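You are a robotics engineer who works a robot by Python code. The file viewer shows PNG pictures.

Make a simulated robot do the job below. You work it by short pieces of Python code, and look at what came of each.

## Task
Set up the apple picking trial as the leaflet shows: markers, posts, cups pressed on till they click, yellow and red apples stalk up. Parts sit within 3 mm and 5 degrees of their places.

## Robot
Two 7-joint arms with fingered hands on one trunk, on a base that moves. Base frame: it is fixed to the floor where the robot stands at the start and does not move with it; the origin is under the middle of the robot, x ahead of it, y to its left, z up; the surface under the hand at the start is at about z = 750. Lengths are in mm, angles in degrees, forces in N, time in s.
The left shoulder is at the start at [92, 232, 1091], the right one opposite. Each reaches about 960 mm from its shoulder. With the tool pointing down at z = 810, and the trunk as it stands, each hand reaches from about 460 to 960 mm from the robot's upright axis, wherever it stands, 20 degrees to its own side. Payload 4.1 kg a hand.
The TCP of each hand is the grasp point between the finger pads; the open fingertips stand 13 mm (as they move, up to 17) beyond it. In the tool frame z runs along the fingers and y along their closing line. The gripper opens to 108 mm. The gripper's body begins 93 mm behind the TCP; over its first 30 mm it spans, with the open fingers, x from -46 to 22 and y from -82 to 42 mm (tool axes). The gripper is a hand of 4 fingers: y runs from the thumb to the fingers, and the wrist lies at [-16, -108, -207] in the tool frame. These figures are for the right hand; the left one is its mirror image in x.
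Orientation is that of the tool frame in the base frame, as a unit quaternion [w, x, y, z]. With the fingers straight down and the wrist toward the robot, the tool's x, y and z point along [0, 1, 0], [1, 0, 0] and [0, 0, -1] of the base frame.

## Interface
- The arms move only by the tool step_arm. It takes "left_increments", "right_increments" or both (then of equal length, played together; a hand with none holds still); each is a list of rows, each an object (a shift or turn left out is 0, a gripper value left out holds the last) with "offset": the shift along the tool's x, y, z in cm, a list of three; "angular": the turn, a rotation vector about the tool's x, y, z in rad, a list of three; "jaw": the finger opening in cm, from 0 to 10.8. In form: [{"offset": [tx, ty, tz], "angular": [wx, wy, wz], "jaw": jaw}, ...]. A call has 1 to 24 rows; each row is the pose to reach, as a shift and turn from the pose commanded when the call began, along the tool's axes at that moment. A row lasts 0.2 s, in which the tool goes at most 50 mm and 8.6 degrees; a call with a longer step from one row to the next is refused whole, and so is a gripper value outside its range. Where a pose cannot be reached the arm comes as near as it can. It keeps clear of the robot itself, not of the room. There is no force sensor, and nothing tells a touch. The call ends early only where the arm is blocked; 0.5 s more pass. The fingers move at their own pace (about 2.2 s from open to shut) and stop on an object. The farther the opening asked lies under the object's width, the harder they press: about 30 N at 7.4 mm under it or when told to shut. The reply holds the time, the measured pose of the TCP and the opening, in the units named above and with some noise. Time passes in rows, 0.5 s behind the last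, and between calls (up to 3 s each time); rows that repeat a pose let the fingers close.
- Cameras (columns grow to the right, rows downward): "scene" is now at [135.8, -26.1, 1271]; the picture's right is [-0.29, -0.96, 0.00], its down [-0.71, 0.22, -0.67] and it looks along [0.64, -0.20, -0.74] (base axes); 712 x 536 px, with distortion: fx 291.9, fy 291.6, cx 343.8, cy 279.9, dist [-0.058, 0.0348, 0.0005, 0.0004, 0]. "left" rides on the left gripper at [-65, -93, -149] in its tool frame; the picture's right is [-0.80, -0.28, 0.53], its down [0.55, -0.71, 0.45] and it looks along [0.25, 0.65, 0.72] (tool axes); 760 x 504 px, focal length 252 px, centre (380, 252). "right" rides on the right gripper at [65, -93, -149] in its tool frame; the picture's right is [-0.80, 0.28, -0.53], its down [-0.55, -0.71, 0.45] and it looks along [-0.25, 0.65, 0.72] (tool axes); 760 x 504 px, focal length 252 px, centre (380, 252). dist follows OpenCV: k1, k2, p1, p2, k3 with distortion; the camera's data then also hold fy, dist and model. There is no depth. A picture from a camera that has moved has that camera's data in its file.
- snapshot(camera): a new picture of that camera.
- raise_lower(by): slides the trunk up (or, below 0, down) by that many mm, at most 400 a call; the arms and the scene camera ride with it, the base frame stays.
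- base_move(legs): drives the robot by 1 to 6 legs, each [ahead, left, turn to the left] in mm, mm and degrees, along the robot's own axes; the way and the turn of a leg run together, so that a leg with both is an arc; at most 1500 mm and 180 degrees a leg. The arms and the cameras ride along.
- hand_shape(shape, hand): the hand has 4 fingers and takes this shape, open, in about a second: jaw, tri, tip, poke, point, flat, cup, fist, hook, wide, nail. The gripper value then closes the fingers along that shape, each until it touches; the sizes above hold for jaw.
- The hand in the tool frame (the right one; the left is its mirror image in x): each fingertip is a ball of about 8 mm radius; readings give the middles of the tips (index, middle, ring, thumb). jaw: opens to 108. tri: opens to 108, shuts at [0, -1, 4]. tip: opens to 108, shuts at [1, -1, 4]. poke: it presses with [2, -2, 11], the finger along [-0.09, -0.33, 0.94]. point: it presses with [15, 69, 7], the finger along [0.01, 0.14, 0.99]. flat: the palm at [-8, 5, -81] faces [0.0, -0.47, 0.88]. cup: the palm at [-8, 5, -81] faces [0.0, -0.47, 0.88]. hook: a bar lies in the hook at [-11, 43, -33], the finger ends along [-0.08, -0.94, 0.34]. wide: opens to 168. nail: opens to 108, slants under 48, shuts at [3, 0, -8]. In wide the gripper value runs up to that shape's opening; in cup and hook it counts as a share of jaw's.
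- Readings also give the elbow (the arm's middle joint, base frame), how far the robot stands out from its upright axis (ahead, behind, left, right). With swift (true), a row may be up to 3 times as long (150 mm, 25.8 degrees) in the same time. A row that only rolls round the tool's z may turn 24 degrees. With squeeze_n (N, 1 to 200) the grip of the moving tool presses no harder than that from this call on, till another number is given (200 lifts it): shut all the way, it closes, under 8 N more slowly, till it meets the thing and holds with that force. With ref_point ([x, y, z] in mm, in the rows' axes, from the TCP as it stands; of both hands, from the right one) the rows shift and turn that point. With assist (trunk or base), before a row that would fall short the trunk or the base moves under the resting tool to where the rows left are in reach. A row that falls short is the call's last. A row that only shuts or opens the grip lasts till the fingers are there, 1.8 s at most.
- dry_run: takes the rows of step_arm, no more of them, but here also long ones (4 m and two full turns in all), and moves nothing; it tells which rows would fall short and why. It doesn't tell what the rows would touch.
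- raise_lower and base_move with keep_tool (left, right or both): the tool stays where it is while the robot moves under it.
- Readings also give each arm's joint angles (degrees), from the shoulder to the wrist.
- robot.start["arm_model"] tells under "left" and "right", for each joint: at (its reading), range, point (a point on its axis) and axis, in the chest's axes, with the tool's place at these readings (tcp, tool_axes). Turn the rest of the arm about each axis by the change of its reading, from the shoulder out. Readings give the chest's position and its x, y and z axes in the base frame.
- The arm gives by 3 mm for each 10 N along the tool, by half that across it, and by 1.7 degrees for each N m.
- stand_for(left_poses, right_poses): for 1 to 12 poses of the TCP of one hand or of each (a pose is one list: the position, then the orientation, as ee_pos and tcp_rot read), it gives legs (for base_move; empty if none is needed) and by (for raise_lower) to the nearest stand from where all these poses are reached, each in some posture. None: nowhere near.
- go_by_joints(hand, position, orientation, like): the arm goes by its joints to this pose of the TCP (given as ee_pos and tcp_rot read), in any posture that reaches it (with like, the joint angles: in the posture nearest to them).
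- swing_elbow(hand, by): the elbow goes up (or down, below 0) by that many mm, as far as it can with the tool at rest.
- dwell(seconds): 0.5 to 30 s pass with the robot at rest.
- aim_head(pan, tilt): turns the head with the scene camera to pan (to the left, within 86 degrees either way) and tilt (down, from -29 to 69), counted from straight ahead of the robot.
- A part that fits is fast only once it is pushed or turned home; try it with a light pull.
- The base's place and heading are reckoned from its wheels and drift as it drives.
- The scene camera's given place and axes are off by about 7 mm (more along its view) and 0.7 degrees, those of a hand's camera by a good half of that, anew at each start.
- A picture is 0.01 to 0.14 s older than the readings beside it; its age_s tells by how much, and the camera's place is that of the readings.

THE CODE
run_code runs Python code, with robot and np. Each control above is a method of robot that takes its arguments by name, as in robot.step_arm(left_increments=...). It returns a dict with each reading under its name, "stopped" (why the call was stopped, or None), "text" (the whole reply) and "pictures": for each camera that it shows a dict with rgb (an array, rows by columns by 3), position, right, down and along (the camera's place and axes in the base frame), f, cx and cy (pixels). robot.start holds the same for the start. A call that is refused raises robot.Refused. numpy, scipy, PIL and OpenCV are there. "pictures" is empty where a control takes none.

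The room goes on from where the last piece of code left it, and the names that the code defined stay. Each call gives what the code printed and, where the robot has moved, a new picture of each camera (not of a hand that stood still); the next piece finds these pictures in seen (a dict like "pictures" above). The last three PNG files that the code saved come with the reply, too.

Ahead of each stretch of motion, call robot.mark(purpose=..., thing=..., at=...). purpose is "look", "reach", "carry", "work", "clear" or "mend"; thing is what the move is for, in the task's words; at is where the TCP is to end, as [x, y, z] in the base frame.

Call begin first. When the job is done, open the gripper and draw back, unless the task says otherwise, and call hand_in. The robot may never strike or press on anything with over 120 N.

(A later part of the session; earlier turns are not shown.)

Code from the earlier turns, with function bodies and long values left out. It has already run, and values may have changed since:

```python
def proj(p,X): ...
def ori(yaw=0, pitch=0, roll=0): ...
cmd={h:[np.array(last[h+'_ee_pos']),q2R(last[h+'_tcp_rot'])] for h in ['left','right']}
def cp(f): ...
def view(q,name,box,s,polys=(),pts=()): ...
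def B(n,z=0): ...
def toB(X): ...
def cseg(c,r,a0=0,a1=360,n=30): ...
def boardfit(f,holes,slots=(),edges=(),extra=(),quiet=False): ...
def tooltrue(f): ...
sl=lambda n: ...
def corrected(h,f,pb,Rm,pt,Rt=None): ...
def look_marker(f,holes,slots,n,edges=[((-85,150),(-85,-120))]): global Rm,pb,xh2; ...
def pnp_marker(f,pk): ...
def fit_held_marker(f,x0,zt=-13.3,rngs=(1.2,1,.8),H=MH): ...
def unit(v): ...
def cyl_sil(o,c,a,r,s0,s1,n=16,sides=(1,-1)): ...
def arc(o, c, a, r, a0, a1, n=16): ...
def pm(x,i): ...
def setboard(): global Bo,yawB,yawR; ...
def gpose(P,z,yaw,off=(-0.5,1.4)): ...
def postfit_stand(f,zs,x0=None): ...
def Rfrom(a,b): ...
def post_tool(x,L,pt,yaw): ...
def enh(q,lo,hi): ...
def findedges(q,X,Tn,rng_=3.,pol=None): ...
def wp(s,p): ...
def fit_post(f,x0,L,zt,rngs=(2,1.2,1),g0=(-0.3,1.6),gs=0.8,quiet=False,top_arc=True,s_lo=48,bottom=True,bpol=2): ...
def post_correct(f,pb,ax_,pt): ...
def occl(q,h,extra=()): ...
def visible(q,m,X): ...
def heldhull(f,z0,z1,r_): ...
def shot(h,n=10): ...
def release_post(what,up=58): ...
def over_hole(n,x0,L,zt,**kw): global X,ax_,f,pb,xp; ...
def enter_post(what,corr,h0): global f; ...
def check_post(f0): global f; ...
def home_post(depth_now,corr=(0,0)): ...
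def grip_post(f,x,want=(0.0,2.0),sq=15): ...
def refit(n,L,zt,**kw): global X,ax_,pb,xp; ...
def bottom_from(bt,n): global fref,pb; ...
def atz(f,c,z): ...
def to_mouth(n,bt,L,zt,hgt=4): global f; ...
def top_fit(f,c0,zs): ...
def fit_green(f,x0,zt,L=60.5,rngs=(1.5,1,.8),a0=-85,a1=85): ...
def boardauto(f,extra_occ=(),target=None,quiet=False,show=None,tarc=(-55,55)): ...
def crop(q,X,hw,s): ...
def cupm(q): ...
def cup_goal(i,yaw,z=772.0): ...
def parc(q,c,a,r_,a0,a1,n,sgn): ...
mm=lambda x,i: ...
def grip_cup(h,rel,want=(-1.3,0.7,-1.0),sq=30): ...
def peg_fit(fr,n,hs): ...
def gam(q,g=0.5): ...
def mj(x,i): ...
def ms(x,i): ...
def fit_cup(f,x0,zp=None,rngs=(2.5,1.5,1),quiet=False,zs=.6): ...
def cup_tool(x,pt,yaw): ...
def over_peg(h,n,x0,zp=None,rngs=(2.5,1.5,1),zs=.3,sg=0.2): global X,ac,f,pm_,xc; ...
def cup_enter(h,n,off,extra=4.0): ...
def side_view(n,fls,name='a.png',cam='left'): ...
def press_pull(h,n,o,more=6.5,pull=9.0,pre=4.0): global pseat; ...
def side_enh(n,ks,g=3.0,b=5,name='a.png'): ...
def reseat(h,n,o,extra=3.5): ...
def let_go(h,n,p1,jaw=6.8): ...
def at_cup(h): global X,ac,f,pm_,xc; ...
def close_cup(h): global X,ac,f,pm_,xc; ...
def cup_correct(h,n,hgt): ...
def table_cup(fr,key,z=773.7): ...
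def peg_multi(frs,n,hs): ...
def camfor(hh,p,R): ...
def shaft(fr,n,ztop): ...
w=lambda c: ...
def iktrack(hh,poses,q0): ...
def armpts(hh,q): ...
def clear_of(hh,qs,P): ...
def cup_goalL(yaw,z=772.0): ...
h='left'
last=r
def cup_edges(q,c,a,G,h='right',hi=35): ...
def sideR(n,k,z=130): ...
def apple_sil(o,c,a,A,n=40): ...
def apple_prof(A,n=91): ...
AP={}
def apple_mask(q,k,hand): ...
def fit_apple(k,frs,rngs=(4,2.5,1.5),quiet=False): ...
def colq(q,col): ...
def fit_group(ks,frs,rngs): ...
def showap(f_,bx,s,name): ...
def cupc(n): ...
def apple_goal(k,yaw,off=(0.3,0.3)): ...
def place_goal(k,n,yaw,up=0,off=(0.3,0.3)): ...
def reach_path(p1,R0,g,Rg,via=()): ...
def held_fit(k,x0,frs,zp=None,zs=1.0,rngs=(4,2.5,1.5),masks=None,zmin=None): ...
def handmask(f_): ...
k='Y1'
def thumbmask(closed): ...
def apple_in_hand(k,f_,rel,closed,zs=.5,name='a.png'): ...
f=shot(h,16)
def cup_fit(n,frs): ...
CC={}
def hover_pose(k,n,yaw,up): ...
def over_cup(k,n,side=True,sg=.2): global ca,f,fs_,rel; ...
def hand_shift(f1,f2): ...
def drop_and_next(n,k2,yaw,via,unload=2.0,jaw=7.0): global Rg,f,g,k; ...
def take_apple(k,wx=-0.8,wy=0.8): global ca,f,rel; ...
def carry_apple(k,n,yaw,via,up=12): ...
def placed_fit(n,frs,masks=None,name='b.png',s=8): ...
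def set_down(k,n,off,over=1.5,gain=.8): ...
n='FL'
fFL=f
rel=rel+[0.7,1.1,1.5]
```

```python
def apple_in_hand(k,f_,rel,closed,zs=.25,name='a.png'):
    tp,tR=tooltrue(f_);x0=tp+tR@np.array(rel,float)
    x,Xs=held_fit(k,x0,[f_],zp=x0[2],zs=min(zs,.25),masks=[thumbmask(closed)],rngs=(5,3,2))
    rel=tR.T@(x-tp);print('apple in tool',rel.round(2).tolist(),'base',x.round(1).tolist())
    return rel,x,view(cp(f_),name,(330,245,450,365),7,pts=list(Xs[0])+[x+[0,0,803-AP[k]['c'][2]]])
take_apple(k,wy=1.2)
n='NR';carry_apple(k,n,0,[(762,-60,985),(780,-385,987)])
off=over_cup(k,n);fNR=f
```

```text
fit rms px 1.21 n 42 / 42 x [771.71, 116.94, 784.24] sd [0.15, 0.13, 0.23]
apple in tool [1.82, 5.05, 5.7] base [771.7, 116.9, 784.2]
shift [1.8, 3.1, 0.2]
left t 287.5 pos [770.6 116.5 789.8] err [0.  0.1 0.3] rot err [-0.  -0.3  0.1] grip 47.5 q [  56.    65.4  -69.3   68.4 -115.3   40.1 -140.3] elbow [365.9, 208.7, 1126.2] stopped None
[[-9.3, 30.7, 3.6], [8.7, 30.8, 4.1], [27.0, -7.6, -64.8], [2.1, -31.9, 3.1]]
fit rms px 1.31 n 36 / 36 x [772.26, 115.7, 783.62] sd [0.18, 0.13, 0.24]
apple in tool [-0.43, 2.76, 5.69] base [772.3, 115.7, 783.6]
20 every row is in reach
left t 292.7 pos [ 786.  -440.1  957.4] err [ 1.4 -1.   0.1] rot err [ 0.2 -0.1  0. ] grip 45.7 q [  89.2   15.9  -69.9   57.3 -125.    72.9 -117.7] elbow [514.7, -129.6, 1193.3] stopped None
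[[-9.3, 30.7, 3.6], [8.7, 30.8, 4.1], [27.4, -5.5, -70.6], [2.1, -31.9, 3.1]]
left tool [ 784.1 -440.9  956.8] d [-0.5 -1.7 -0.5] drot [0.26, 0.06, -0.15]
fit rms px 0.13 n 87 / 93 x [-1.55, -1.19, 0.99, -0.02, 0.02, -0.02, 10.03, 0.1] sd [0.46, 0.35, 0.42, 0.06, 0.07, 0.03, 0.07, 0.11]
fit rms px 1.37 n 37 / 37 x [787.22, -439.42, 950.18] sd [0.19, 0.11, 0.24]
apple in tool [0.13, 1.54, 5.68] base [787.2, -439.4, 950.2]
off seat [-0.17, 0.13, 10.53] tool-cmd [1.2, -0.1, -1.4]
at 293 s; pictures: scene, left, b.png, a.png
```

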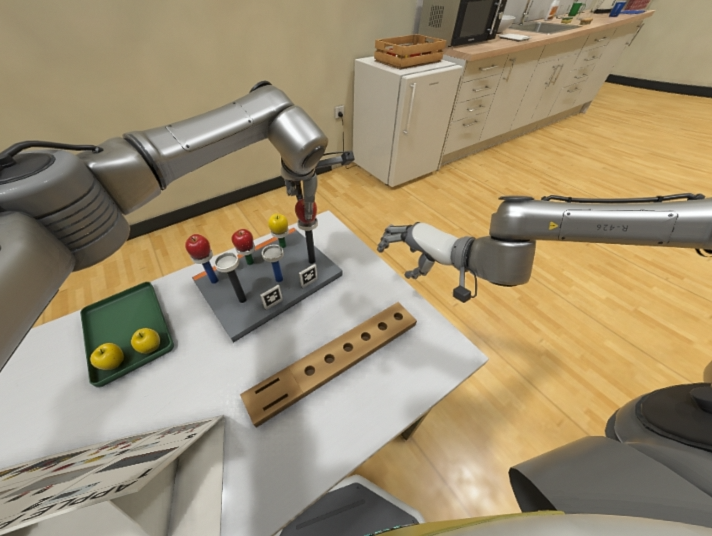

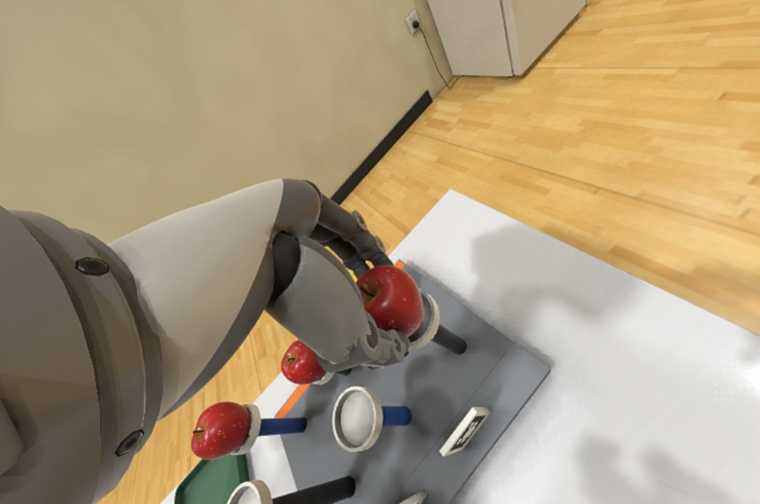

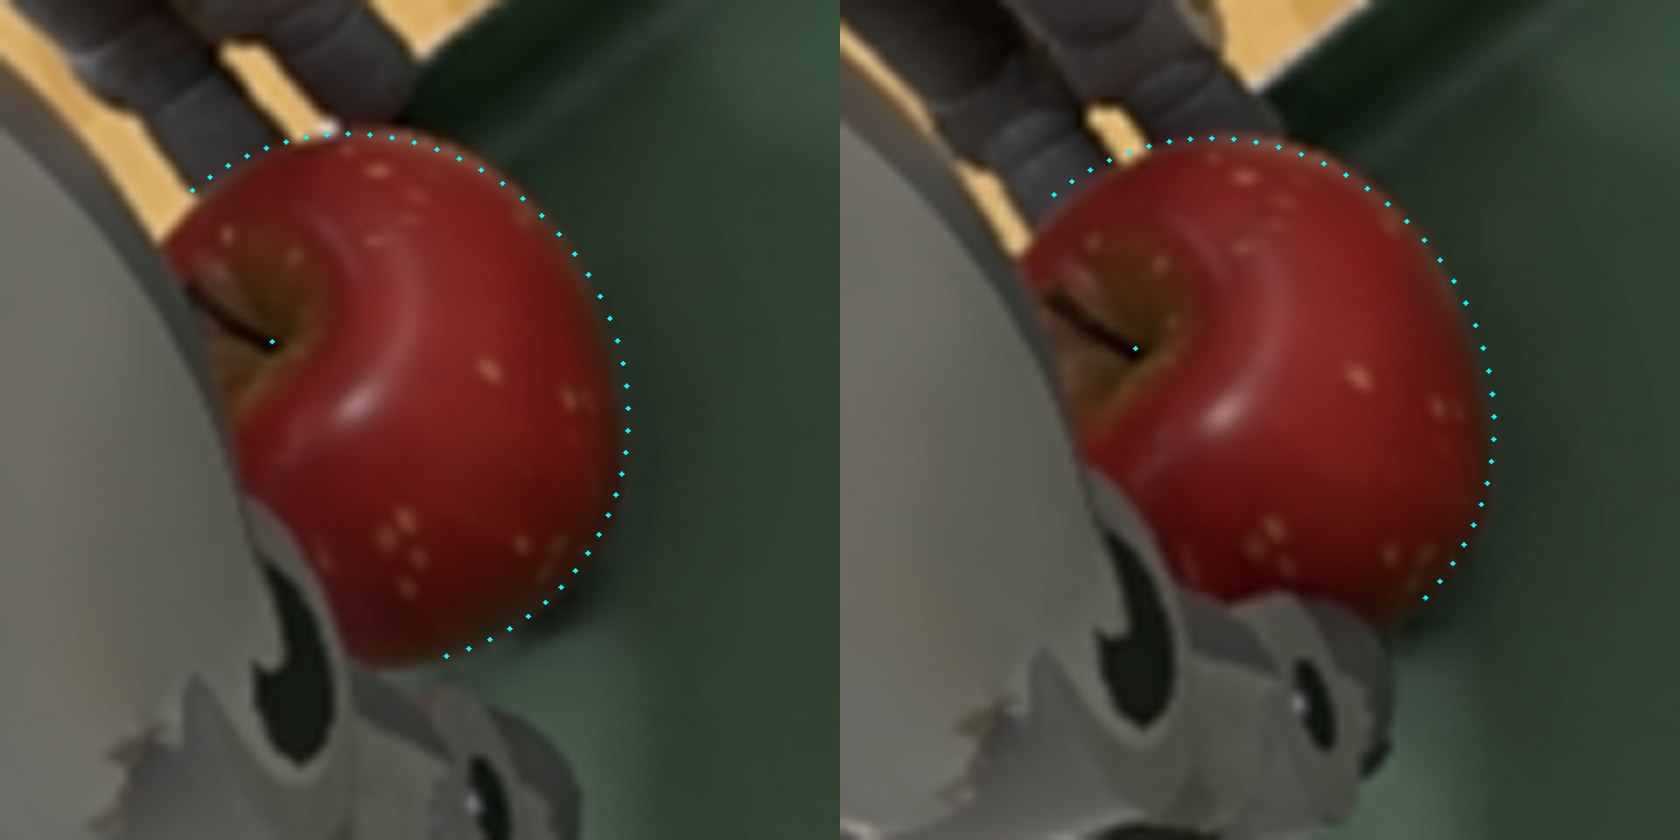

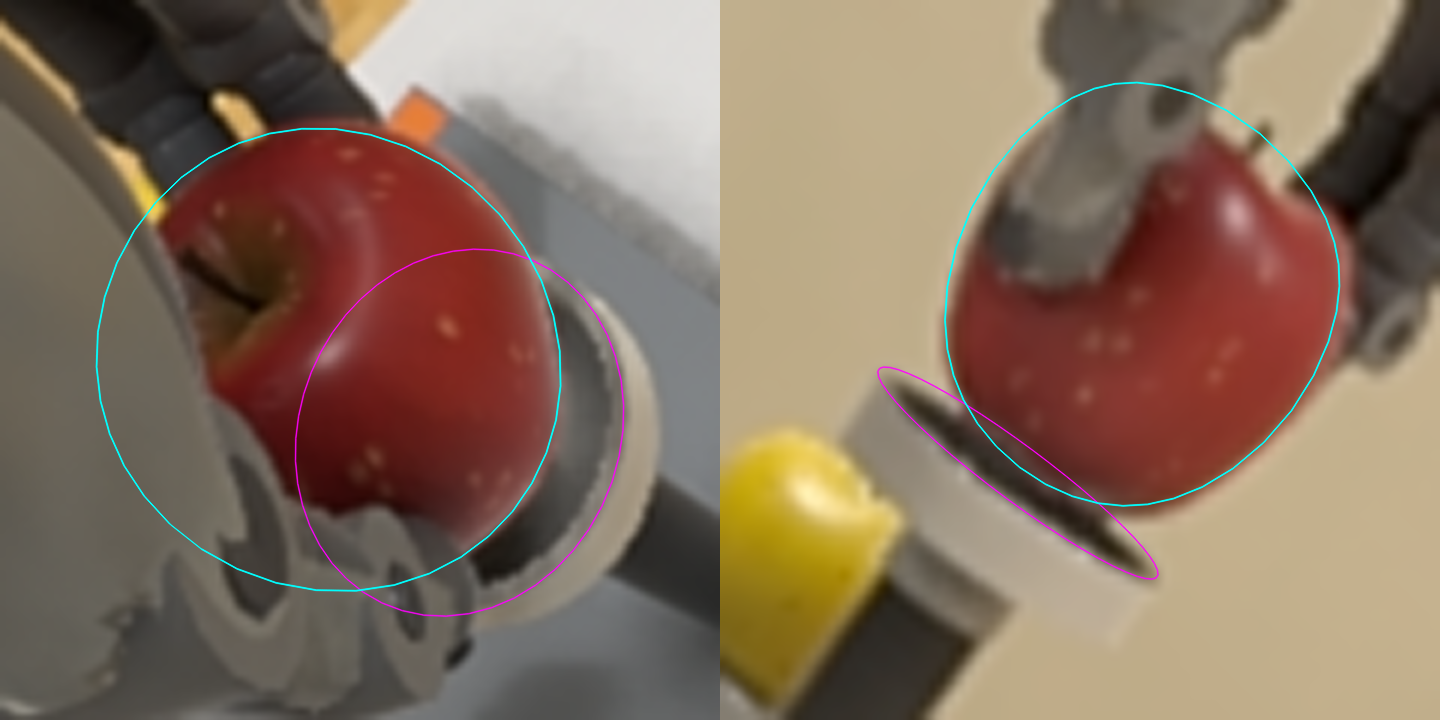

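```python
print(k,n,last['clock'],cmd[h][0],off)
assert k=='R2' and n=='NR' and abs(cmd[h][0][2]-957)<3
off=set_down(k,n,np.array([0.7,-0.6,9.8]))
```

```text
R2 NR 292.7 [ 784.5 -439.5  957.2] [-0.2  0.1 10.5]
left t 293.8 pos [ 784.6 -438.1  945.8] err [0.6 0.9 1.1] rot err [ 0.2 -0.1  0. ] grip 45.7 q [  88.4   15.8  -70.5   57.5 -125.6   72.1 -117.1] elbow [518.6, -125.8, 1187.9] stopped None
fit rms px 0.14 n 81 / 87 x [-0.52, -1.02, 0.52, 0.01, -0.01, -0.05, 10.03, 0.09] sd [0.46, 0.34, 0.41, 0.06, 0.07, 0.03, 0.07, 0.11]
fit rms px 1.21 n 34 / 36 x [785.56, -439.24, 939.84] sd [0.19, 0.11, 0.24]
apple in tool [-1.31, 0.65, 5.56] base [785.6, -439.2, 939.8]
off seat [-1.84, 0.31, 0.18] tool-cmd [0.9, 1.0, 0.7]
skin moved px [-0.25, -0.1899999976158142] 0.99
at 294 s; pictures: scene, left, a.png
```

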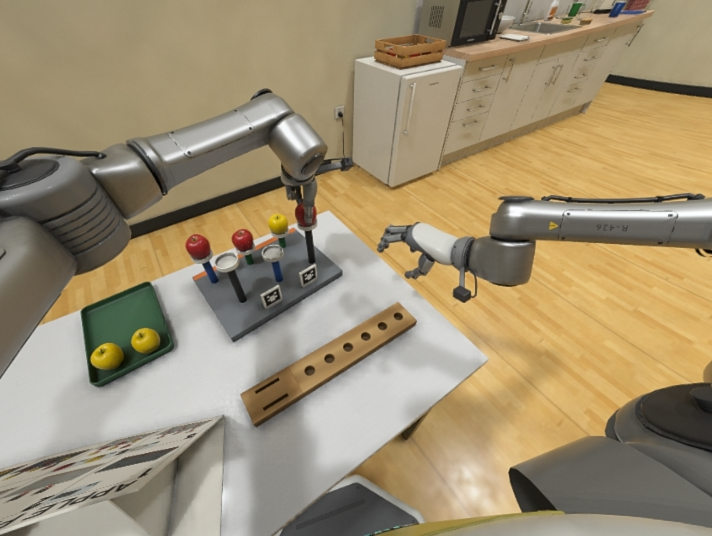

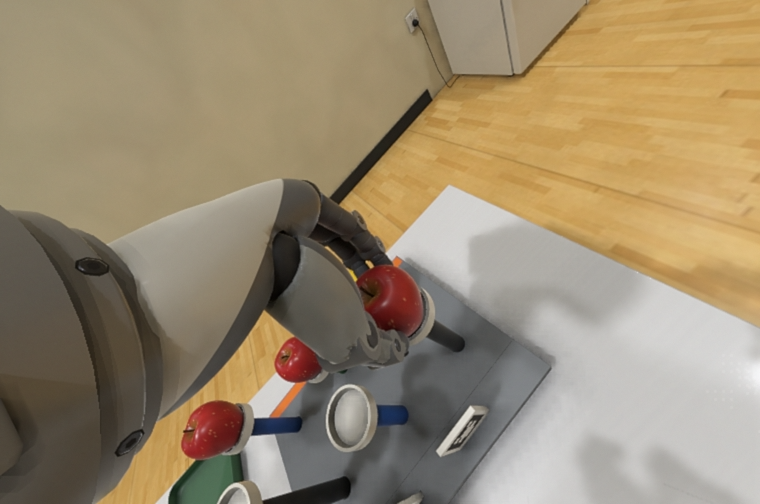

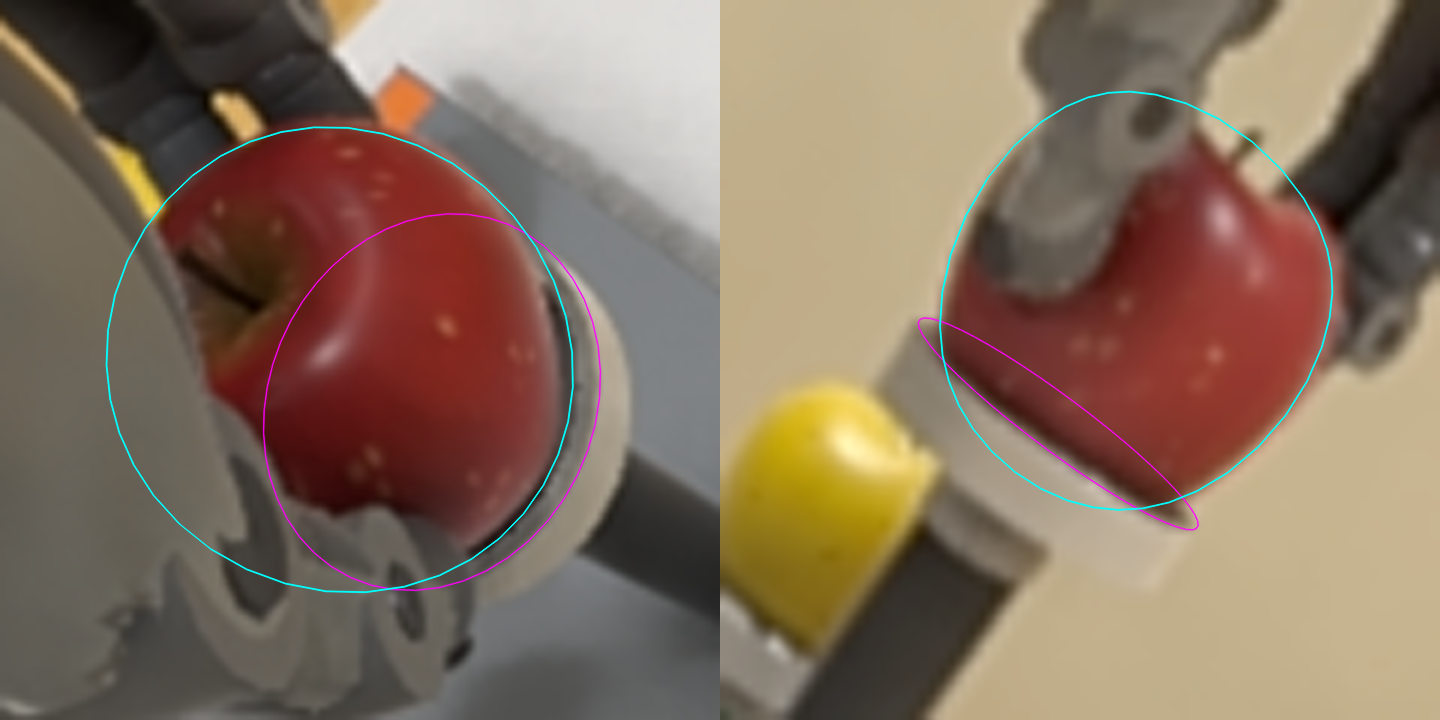

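```python
drop_and_next('NR','Y2',-3,[(np.array([690,-150,965.]),ori(-2),45)])
fsR=shot('right',24);qr=boardauto(fsR,[],None,quiet=True);u=proj(qr,cupc('NR')+[0,0,15])[0].astype(int)
view(gam(qr,.8),'b.png',(u[0]-36,u[1]-36,u[0]+36,u[1]+36),10,[np.array([cupc('NR')-[0,0,30],cupc('NR')+[0,0,65]])])
```

```text
18 every row is in reach leaflet 77
left t 300.0 pos [639.4 -12.  789.8] err [0.3 0.4 0.2] rot err [ 0.2 -0.  -0.1] grip 70.5 q [  53.9   72.   -72.1  104.2 -134.1   46.4 -120.2] elbow [333.7, 235.5, 1147.9] stopped None
leaflet 74 [[-10.6, 42.2, 3.6], [8.7, 43.6, 4.6], [27.6, -8.0, -60.2], [5.0, -43.0, 3.1]]
left tool [639.2 -12.1 788.5] d [ 0.1  0.3 -1.1] drot [0.18, 0.06, -0.07]
at 300 s; pictures: scene, left, a.png, b.png
```

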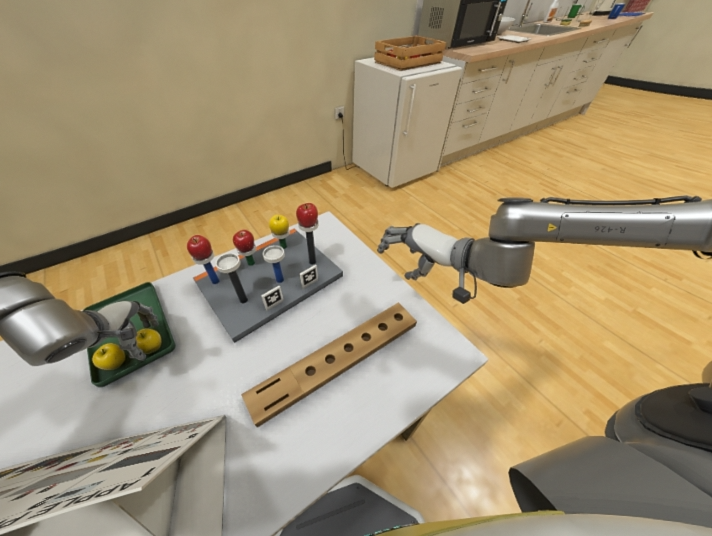

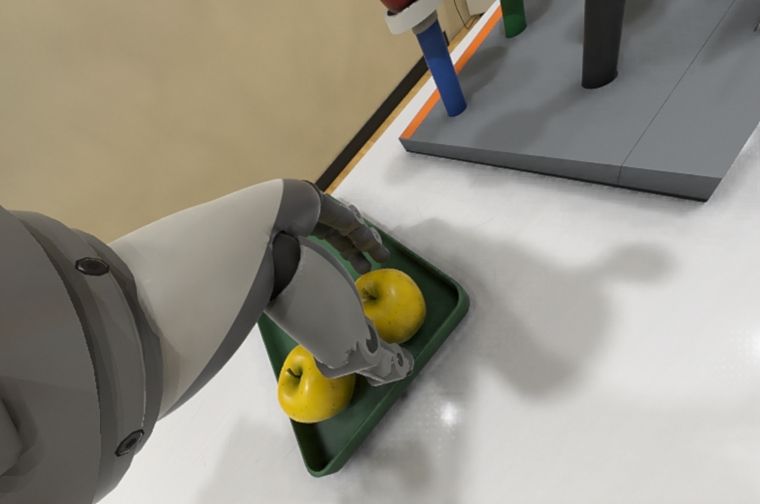

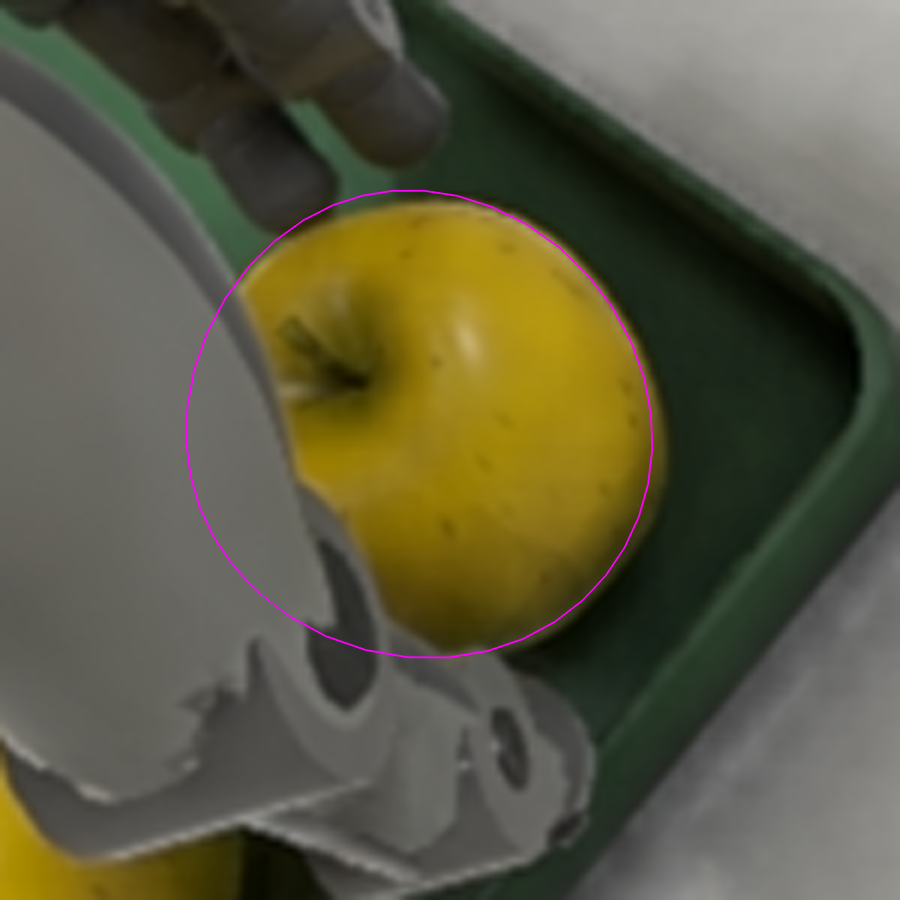

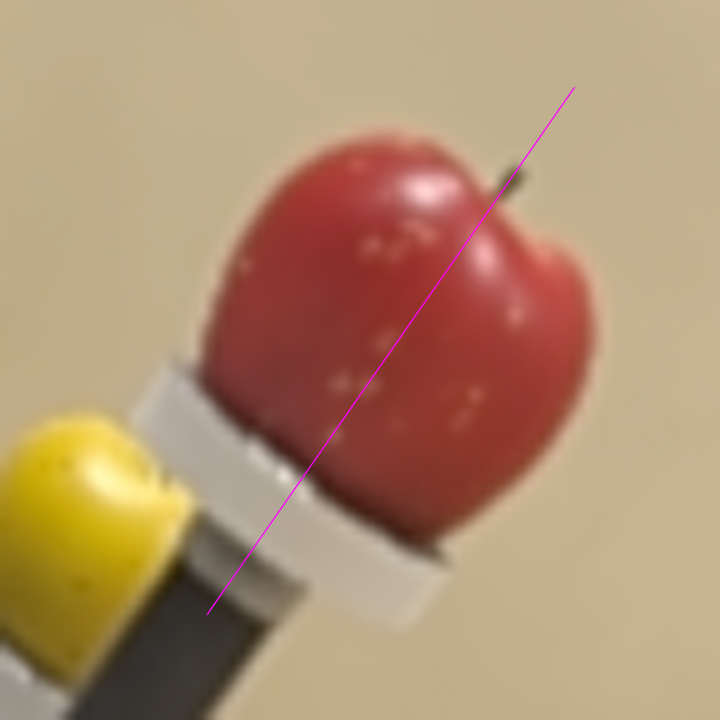

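```python
SEAT=-1.6
take_apple(k,wx=-0.5,wy=0.5)
n='NM';carry_apple(k,n,3,[(668,-120,968),(736,-318,971)])
off=over_cup(k,n);fNM2=f
```

```text
fit rms px 0.69 n 40 / 40 x [638.2, -12.81, 782.55] sd [0.17, 0.1, 0.23]
apple in tool [-0.78, -0.95, 5.94] base [638.2, -12.8, 782.6]
shift [-0.2, -1.2, -0.4]
left t 301.7 pos [639.6 -13.9 790.1] err [ 1.7 -1.5  0.4] rot err [ 0.1 -0.  -0.1] grip 47.5 q [  53.8   72.   -72.   104.5 -134.2   46.6 -120. ] elbow [333.7, 235.5, 1147.9] stopped None
[[-9.5, 29.4, 4.0], [9.8, 30.6, 4.0], [26.8, -7.8, -61.1], [2.8, -33.1, 3.5]]
fit rms px 0.63 n 37 / 38 x [638.24, -12.1, 782.91] sd [0.19, 0.1, 0.24]
apple in tool [-0.3, -0.28, 6.52] base [638.2, -12.1, 782.9]
15 every row is in reach
left t 305.9 pos [ 745.3 -337.1  915. ] err [ 0.3  1.  -1.8] rot err [ 0.1  0.1 -0. ] grip 46.1 q [  81.6   30.9  -71.9   80.5 -128.9   75.8 -107.2] elbow [512.2, -17.7, 1172.1] stopped None
[[-10.5, 28.1, 3.7], [10.3, 30.8, 4.3], [27.0, -4.7, -70.9], [2.8, -33.1, 3.5]]
left tool [ 744.7 -337.   916.5] d [-0.2  1.  -0.4] drot [0.03, -0.02, -0.11]
fit rms px 0.12 n 80 / 81 x [-0.02, -0.73, 0.89, -0.04, -0.09, -0.05, 10.12, 0.0] sd [0.35, 0.39, 0.27, 0.06, 0.06, 0.04, 0.07, 0.11]
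fit rms px 0.77 n 37 / 37 x [744.2, -335.84, 908.82] sd [0.19, 0.11, 0.24]
apple in tool [0.28, -0.25, 6.66] base [744.2, -335.8, 908.8]
off seat [-0.52, 2.54, 10.5] tool-cmd [-0.5, 1.7, -1.3]
at 306 s; pictures: scene, left, b.png, a.png
```

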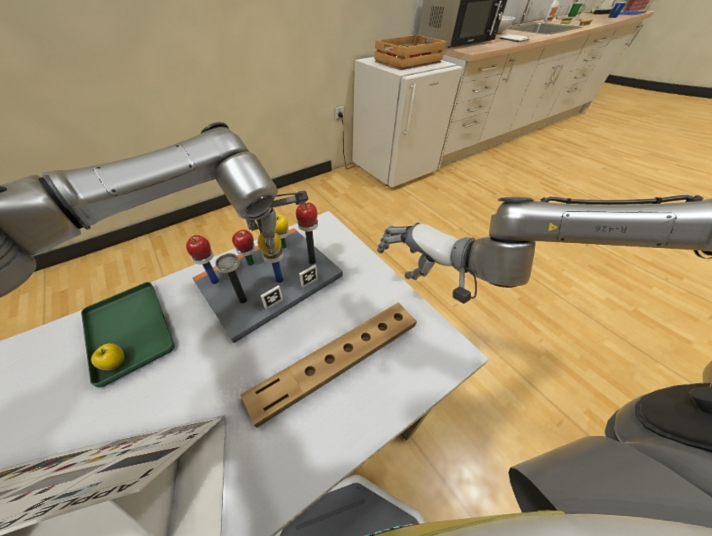

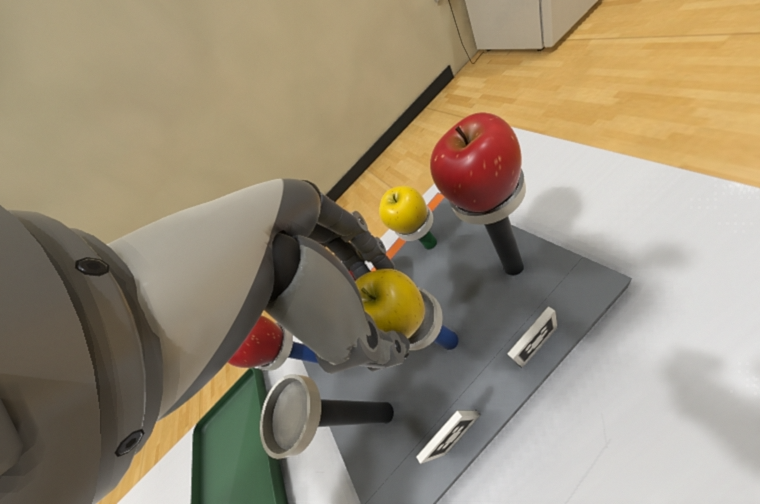

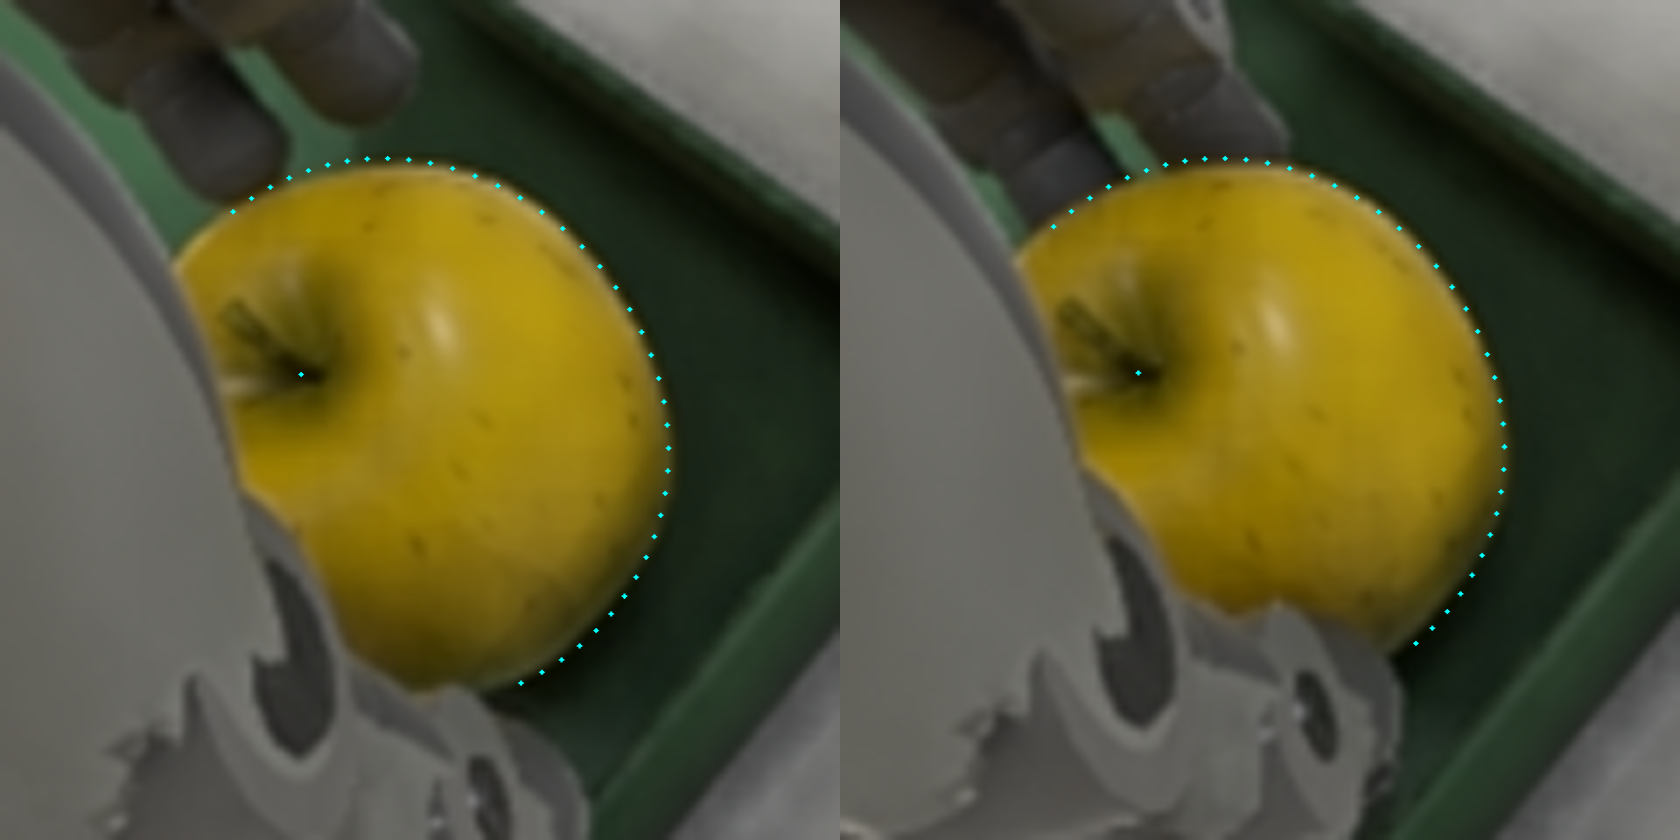

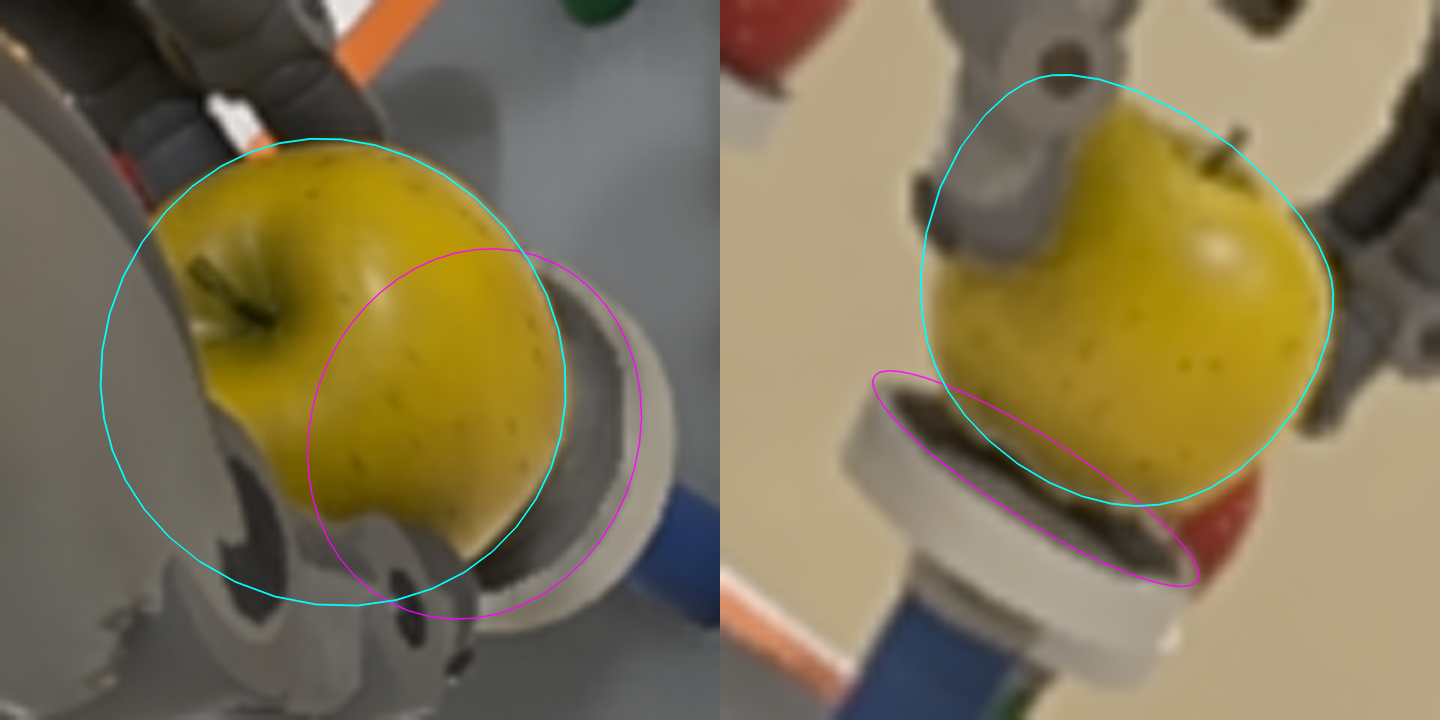

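```python
off=set_down(k,n,off+[0.3,0,-0.6],gain=.9)
```

```text
left t 307.2 pos [ 745.2 -339.2  905.9] err [0.1 0.9 2.1] rot err [ 0.1 -0.1  0. ] grip 45.7 q [  80.9   30.1  -72.4   79.7 -129.7   75.  -106.9] elbow [512.3, -22.5, 1169.2] stopped None
fit rms px 0.1 n 80 / 80 x [-0.12, -1.45, 0.49, -0.05, -0.1, 0.07, 10.13, 0.03] sd [0.34, 0.36, 0.26, 0.06, 0.06, 0.04, 0.07, 0.11]
fit rms px 0.68 n 36 / 37 x [743.97, -338.9, 897.87] sd [0.19, 0.11, 0.24]
apple in tool [0.06, -0.57, 6.61] base [744.0, -338.9, 897.9]
off seat [-0.75, -0.53, -0.45] tool-cmd [-0.6, 1.2, 0.7]
skin moved px [-0.10999999940395355, -0.07000000029802322] 0.98
at 307 s; pictures: scene, left, a.png
```

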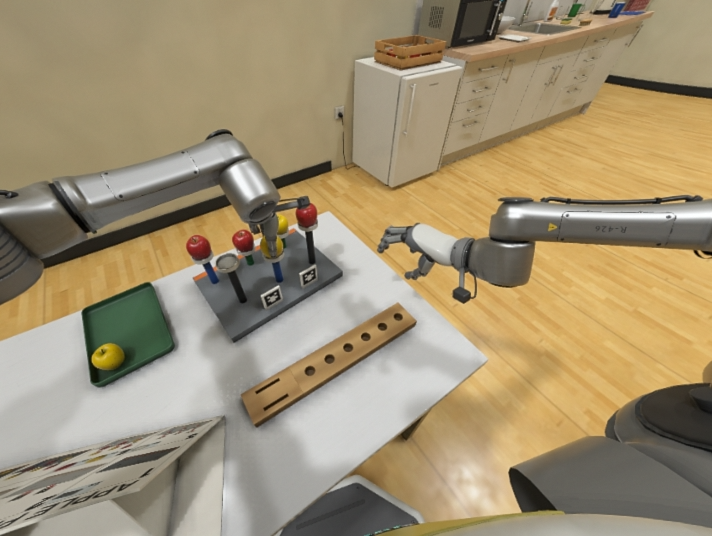

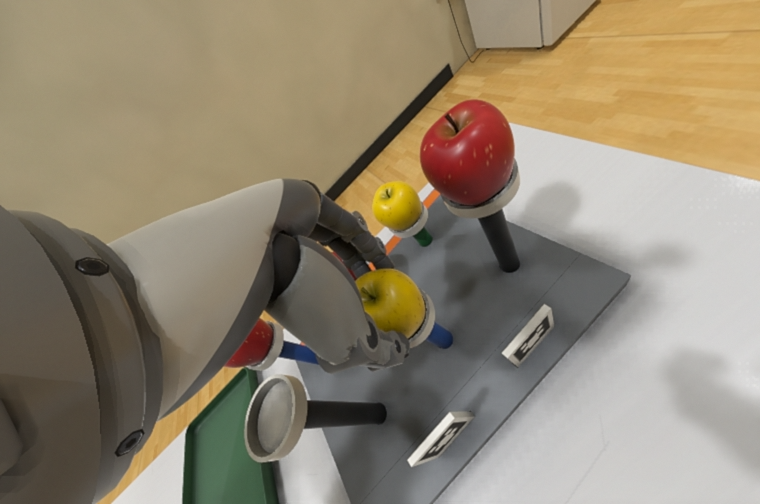

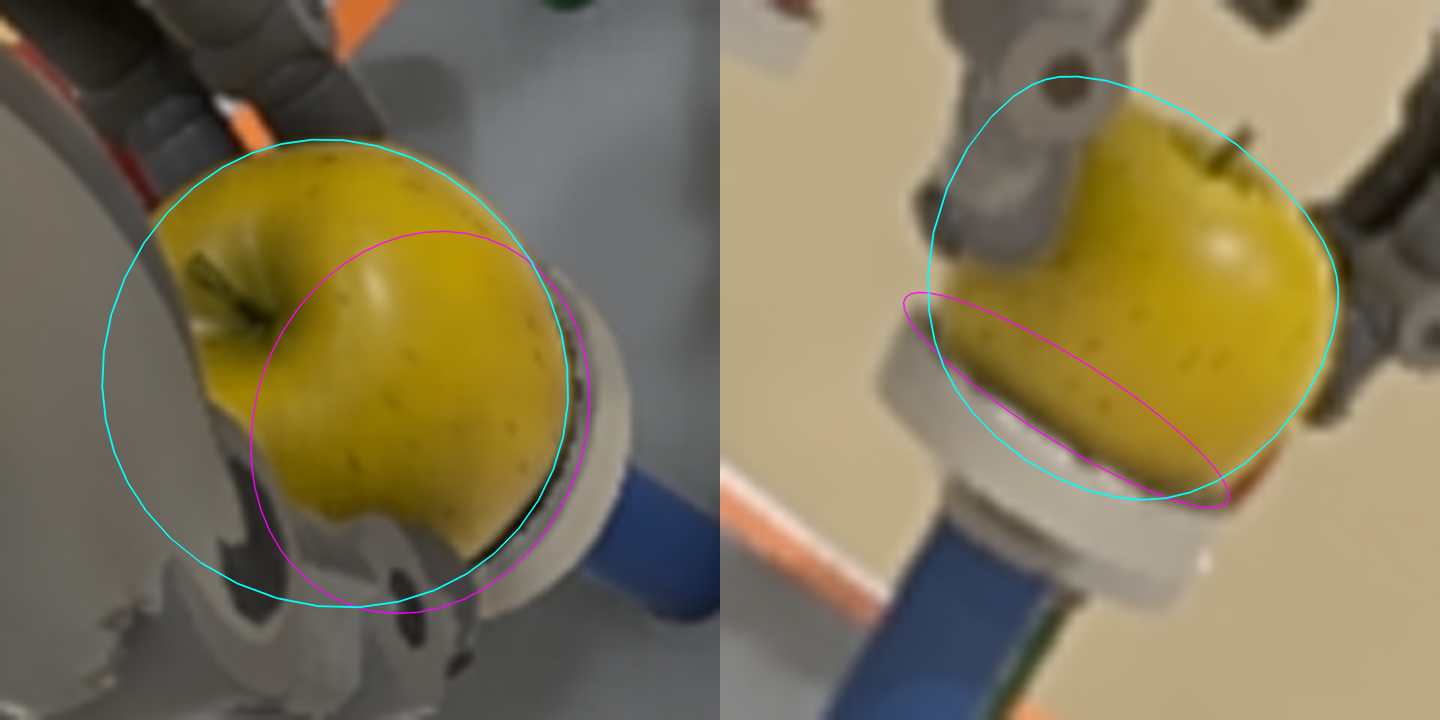

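```python
CC['NL']=(cup_fit('NL',[fNM2,f])+cupc('NL'))/2
drop_and_next('NM','Y3',8,[(np.array([672,-150,955.]),ori(5),45)])
```

```text
NL cup off [0.1, -0.21, -0.28]
17 every row is in reach leaflet 80
left t 313.5 pos [620.9  63.5 787.8] err [ 0.3 -0.5 -1.2] rot err [ 0.2  0.1 -0.3] grip 70.9 q [  52.4   79.5  -73.7  105.3 -135.1   45.6 -111.9] elbow [294.2, 256.5, 1168.6] stopped None
leaflet 75 [[-9.3, 41.6, 3.9], [10.7, 41.9, 3.0], [27.5, -6.9, -60.9], [4.9, -43.2, 3.2]]
left tool [620.5  63.5 788.4] d [-0.1 -0.4 -0.6] drot [0.13, 0.06, -0.15]
at 313 s; pictures: scene, left, a.png
```

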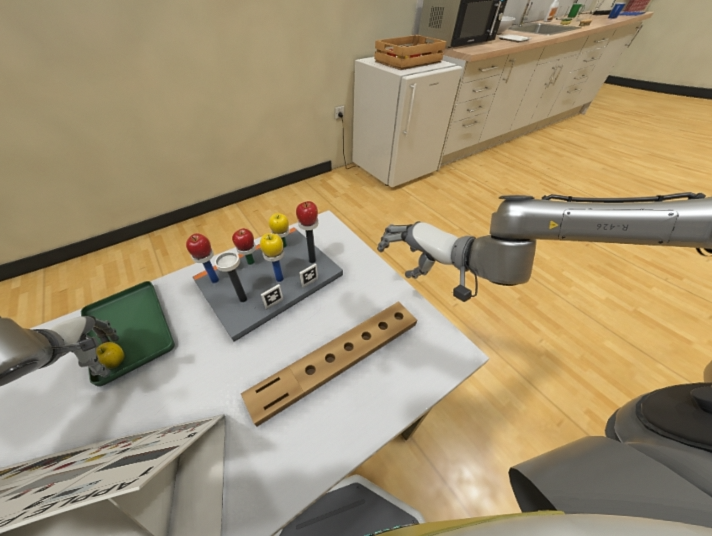

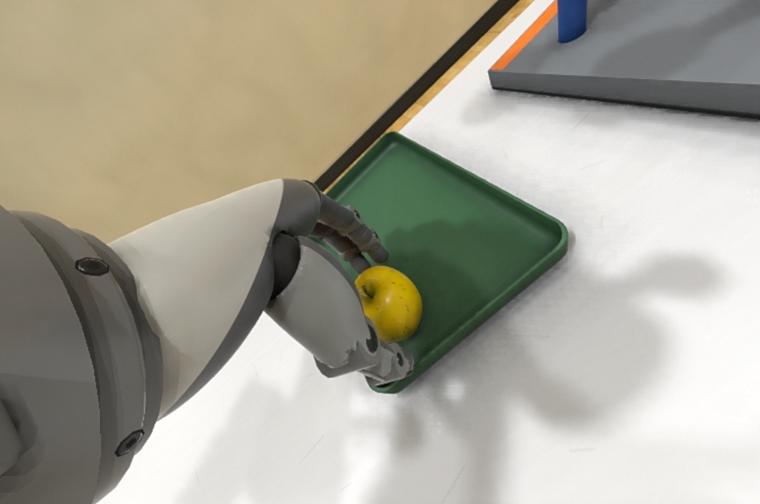

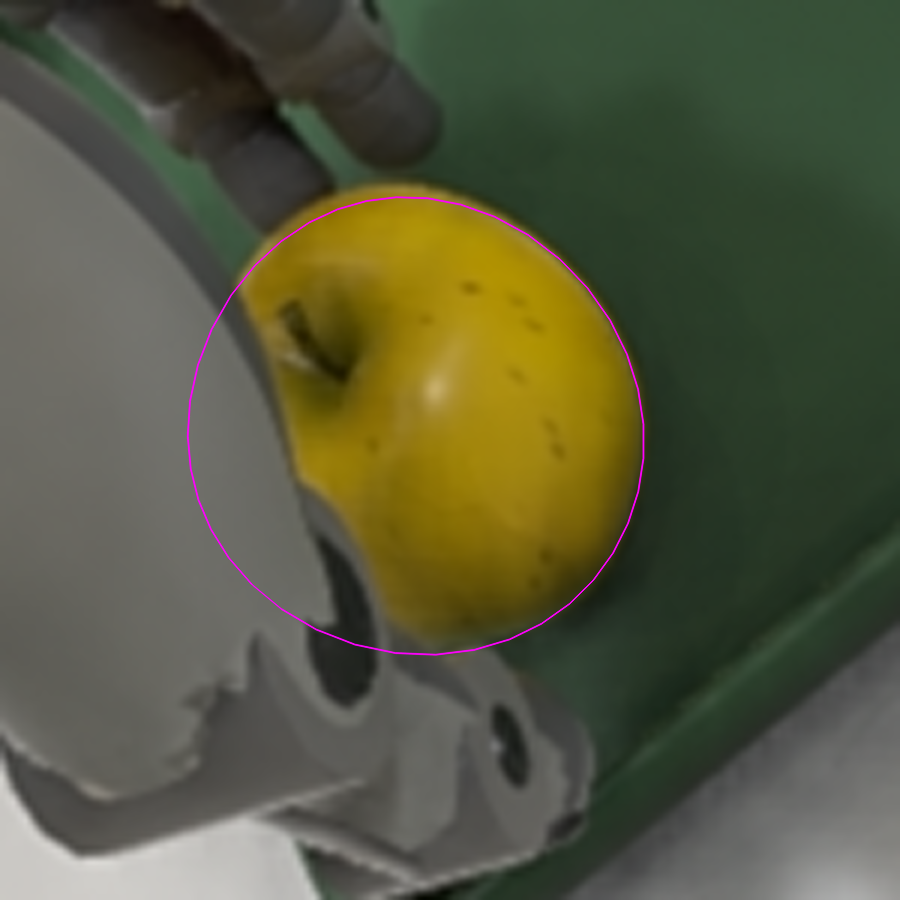

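```python
take_apple(k,wx=-0.5,wy=0.8)
n='NL';carry_apple(k,n,5,[(676,-140,982)])
off=over_cup(k,n);fNL=f
```

```text
fit rms px 0.56 n 36 / 41 x [621.5, 64.17, 782.63] sd [0.17, 0.12, 0.24]
apple in tool [0.47, 1.07, 5.77] base [621.5, 64.2, 782.6]
shift [0.7, 0.2, -0.5]
left t 315.6 pos [620.5  64.6 788.2] err [-0.2  0.  -1.1] rot err [ 0.   0.1 -0.3] grip 48.0 q [  52.4   79.6  -73.7  105.2 -135.    45.5 -112. ] elbow [298.3, 258.3, 1168.8] stopped None
[[-8.7, 31.0, 3.7], [10.2, 30.7, 3.1], [26.9, -7.2, -65.1], [3.7, -32.5, 3.0]]
fit rms px 0.58 n 35 / 37 x [623.2, 64.16, 781.91] sd [0.2, 0.12, 0.24]
apple in tool [-0.51, 2.05, 6.01] base [623.2, 64.2, 781.9]
14 every row is in reach
left t 319.6 pos [ 700.9 -236.3  956.5] err [0.3 0.4 0.7] rot err [ 0.2 -0.2  0.1] grip 46.0 q [  80.9   47.6  -70.    98.6 -124.7   79.5 -104.9] elbow [473.3, 81.1, 1199.4] stopped None
[[-10.2, 29.3, 4.3], [10.2, 30.7, 3.1], [27.0, -3.9, -70.9], [3.7, -32.5, 3.0]]
left tool [ 701.1 -234.5  956.5] d [0.5 2.3 0.6] drot [0.14, -0.18, 0.08]
fit rms px 0.1 n 90 / 90 x [0.39, 0.41, 0.77, 0.05, -0.06, 0.1, 10.07, 0.04] sd [0.36, 0.43, 0.29, 0.06, 0.06, 0.03, 0.07, 0.11]
fit rms px 0.69 n 35 / 36 x [701.65, -235.75, 949.77] sd [0.2, 0.12, 0.24]
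apple in tool [-0.71, 0.95, 5.77] base [701.7, -235.8, 949.8]
off seat [-0.99, 1.32, 11.95] tool-cmd [-0.0, 1.1, -0.4]
at 320 s; pictures: scene, left, b.png, a.png
```

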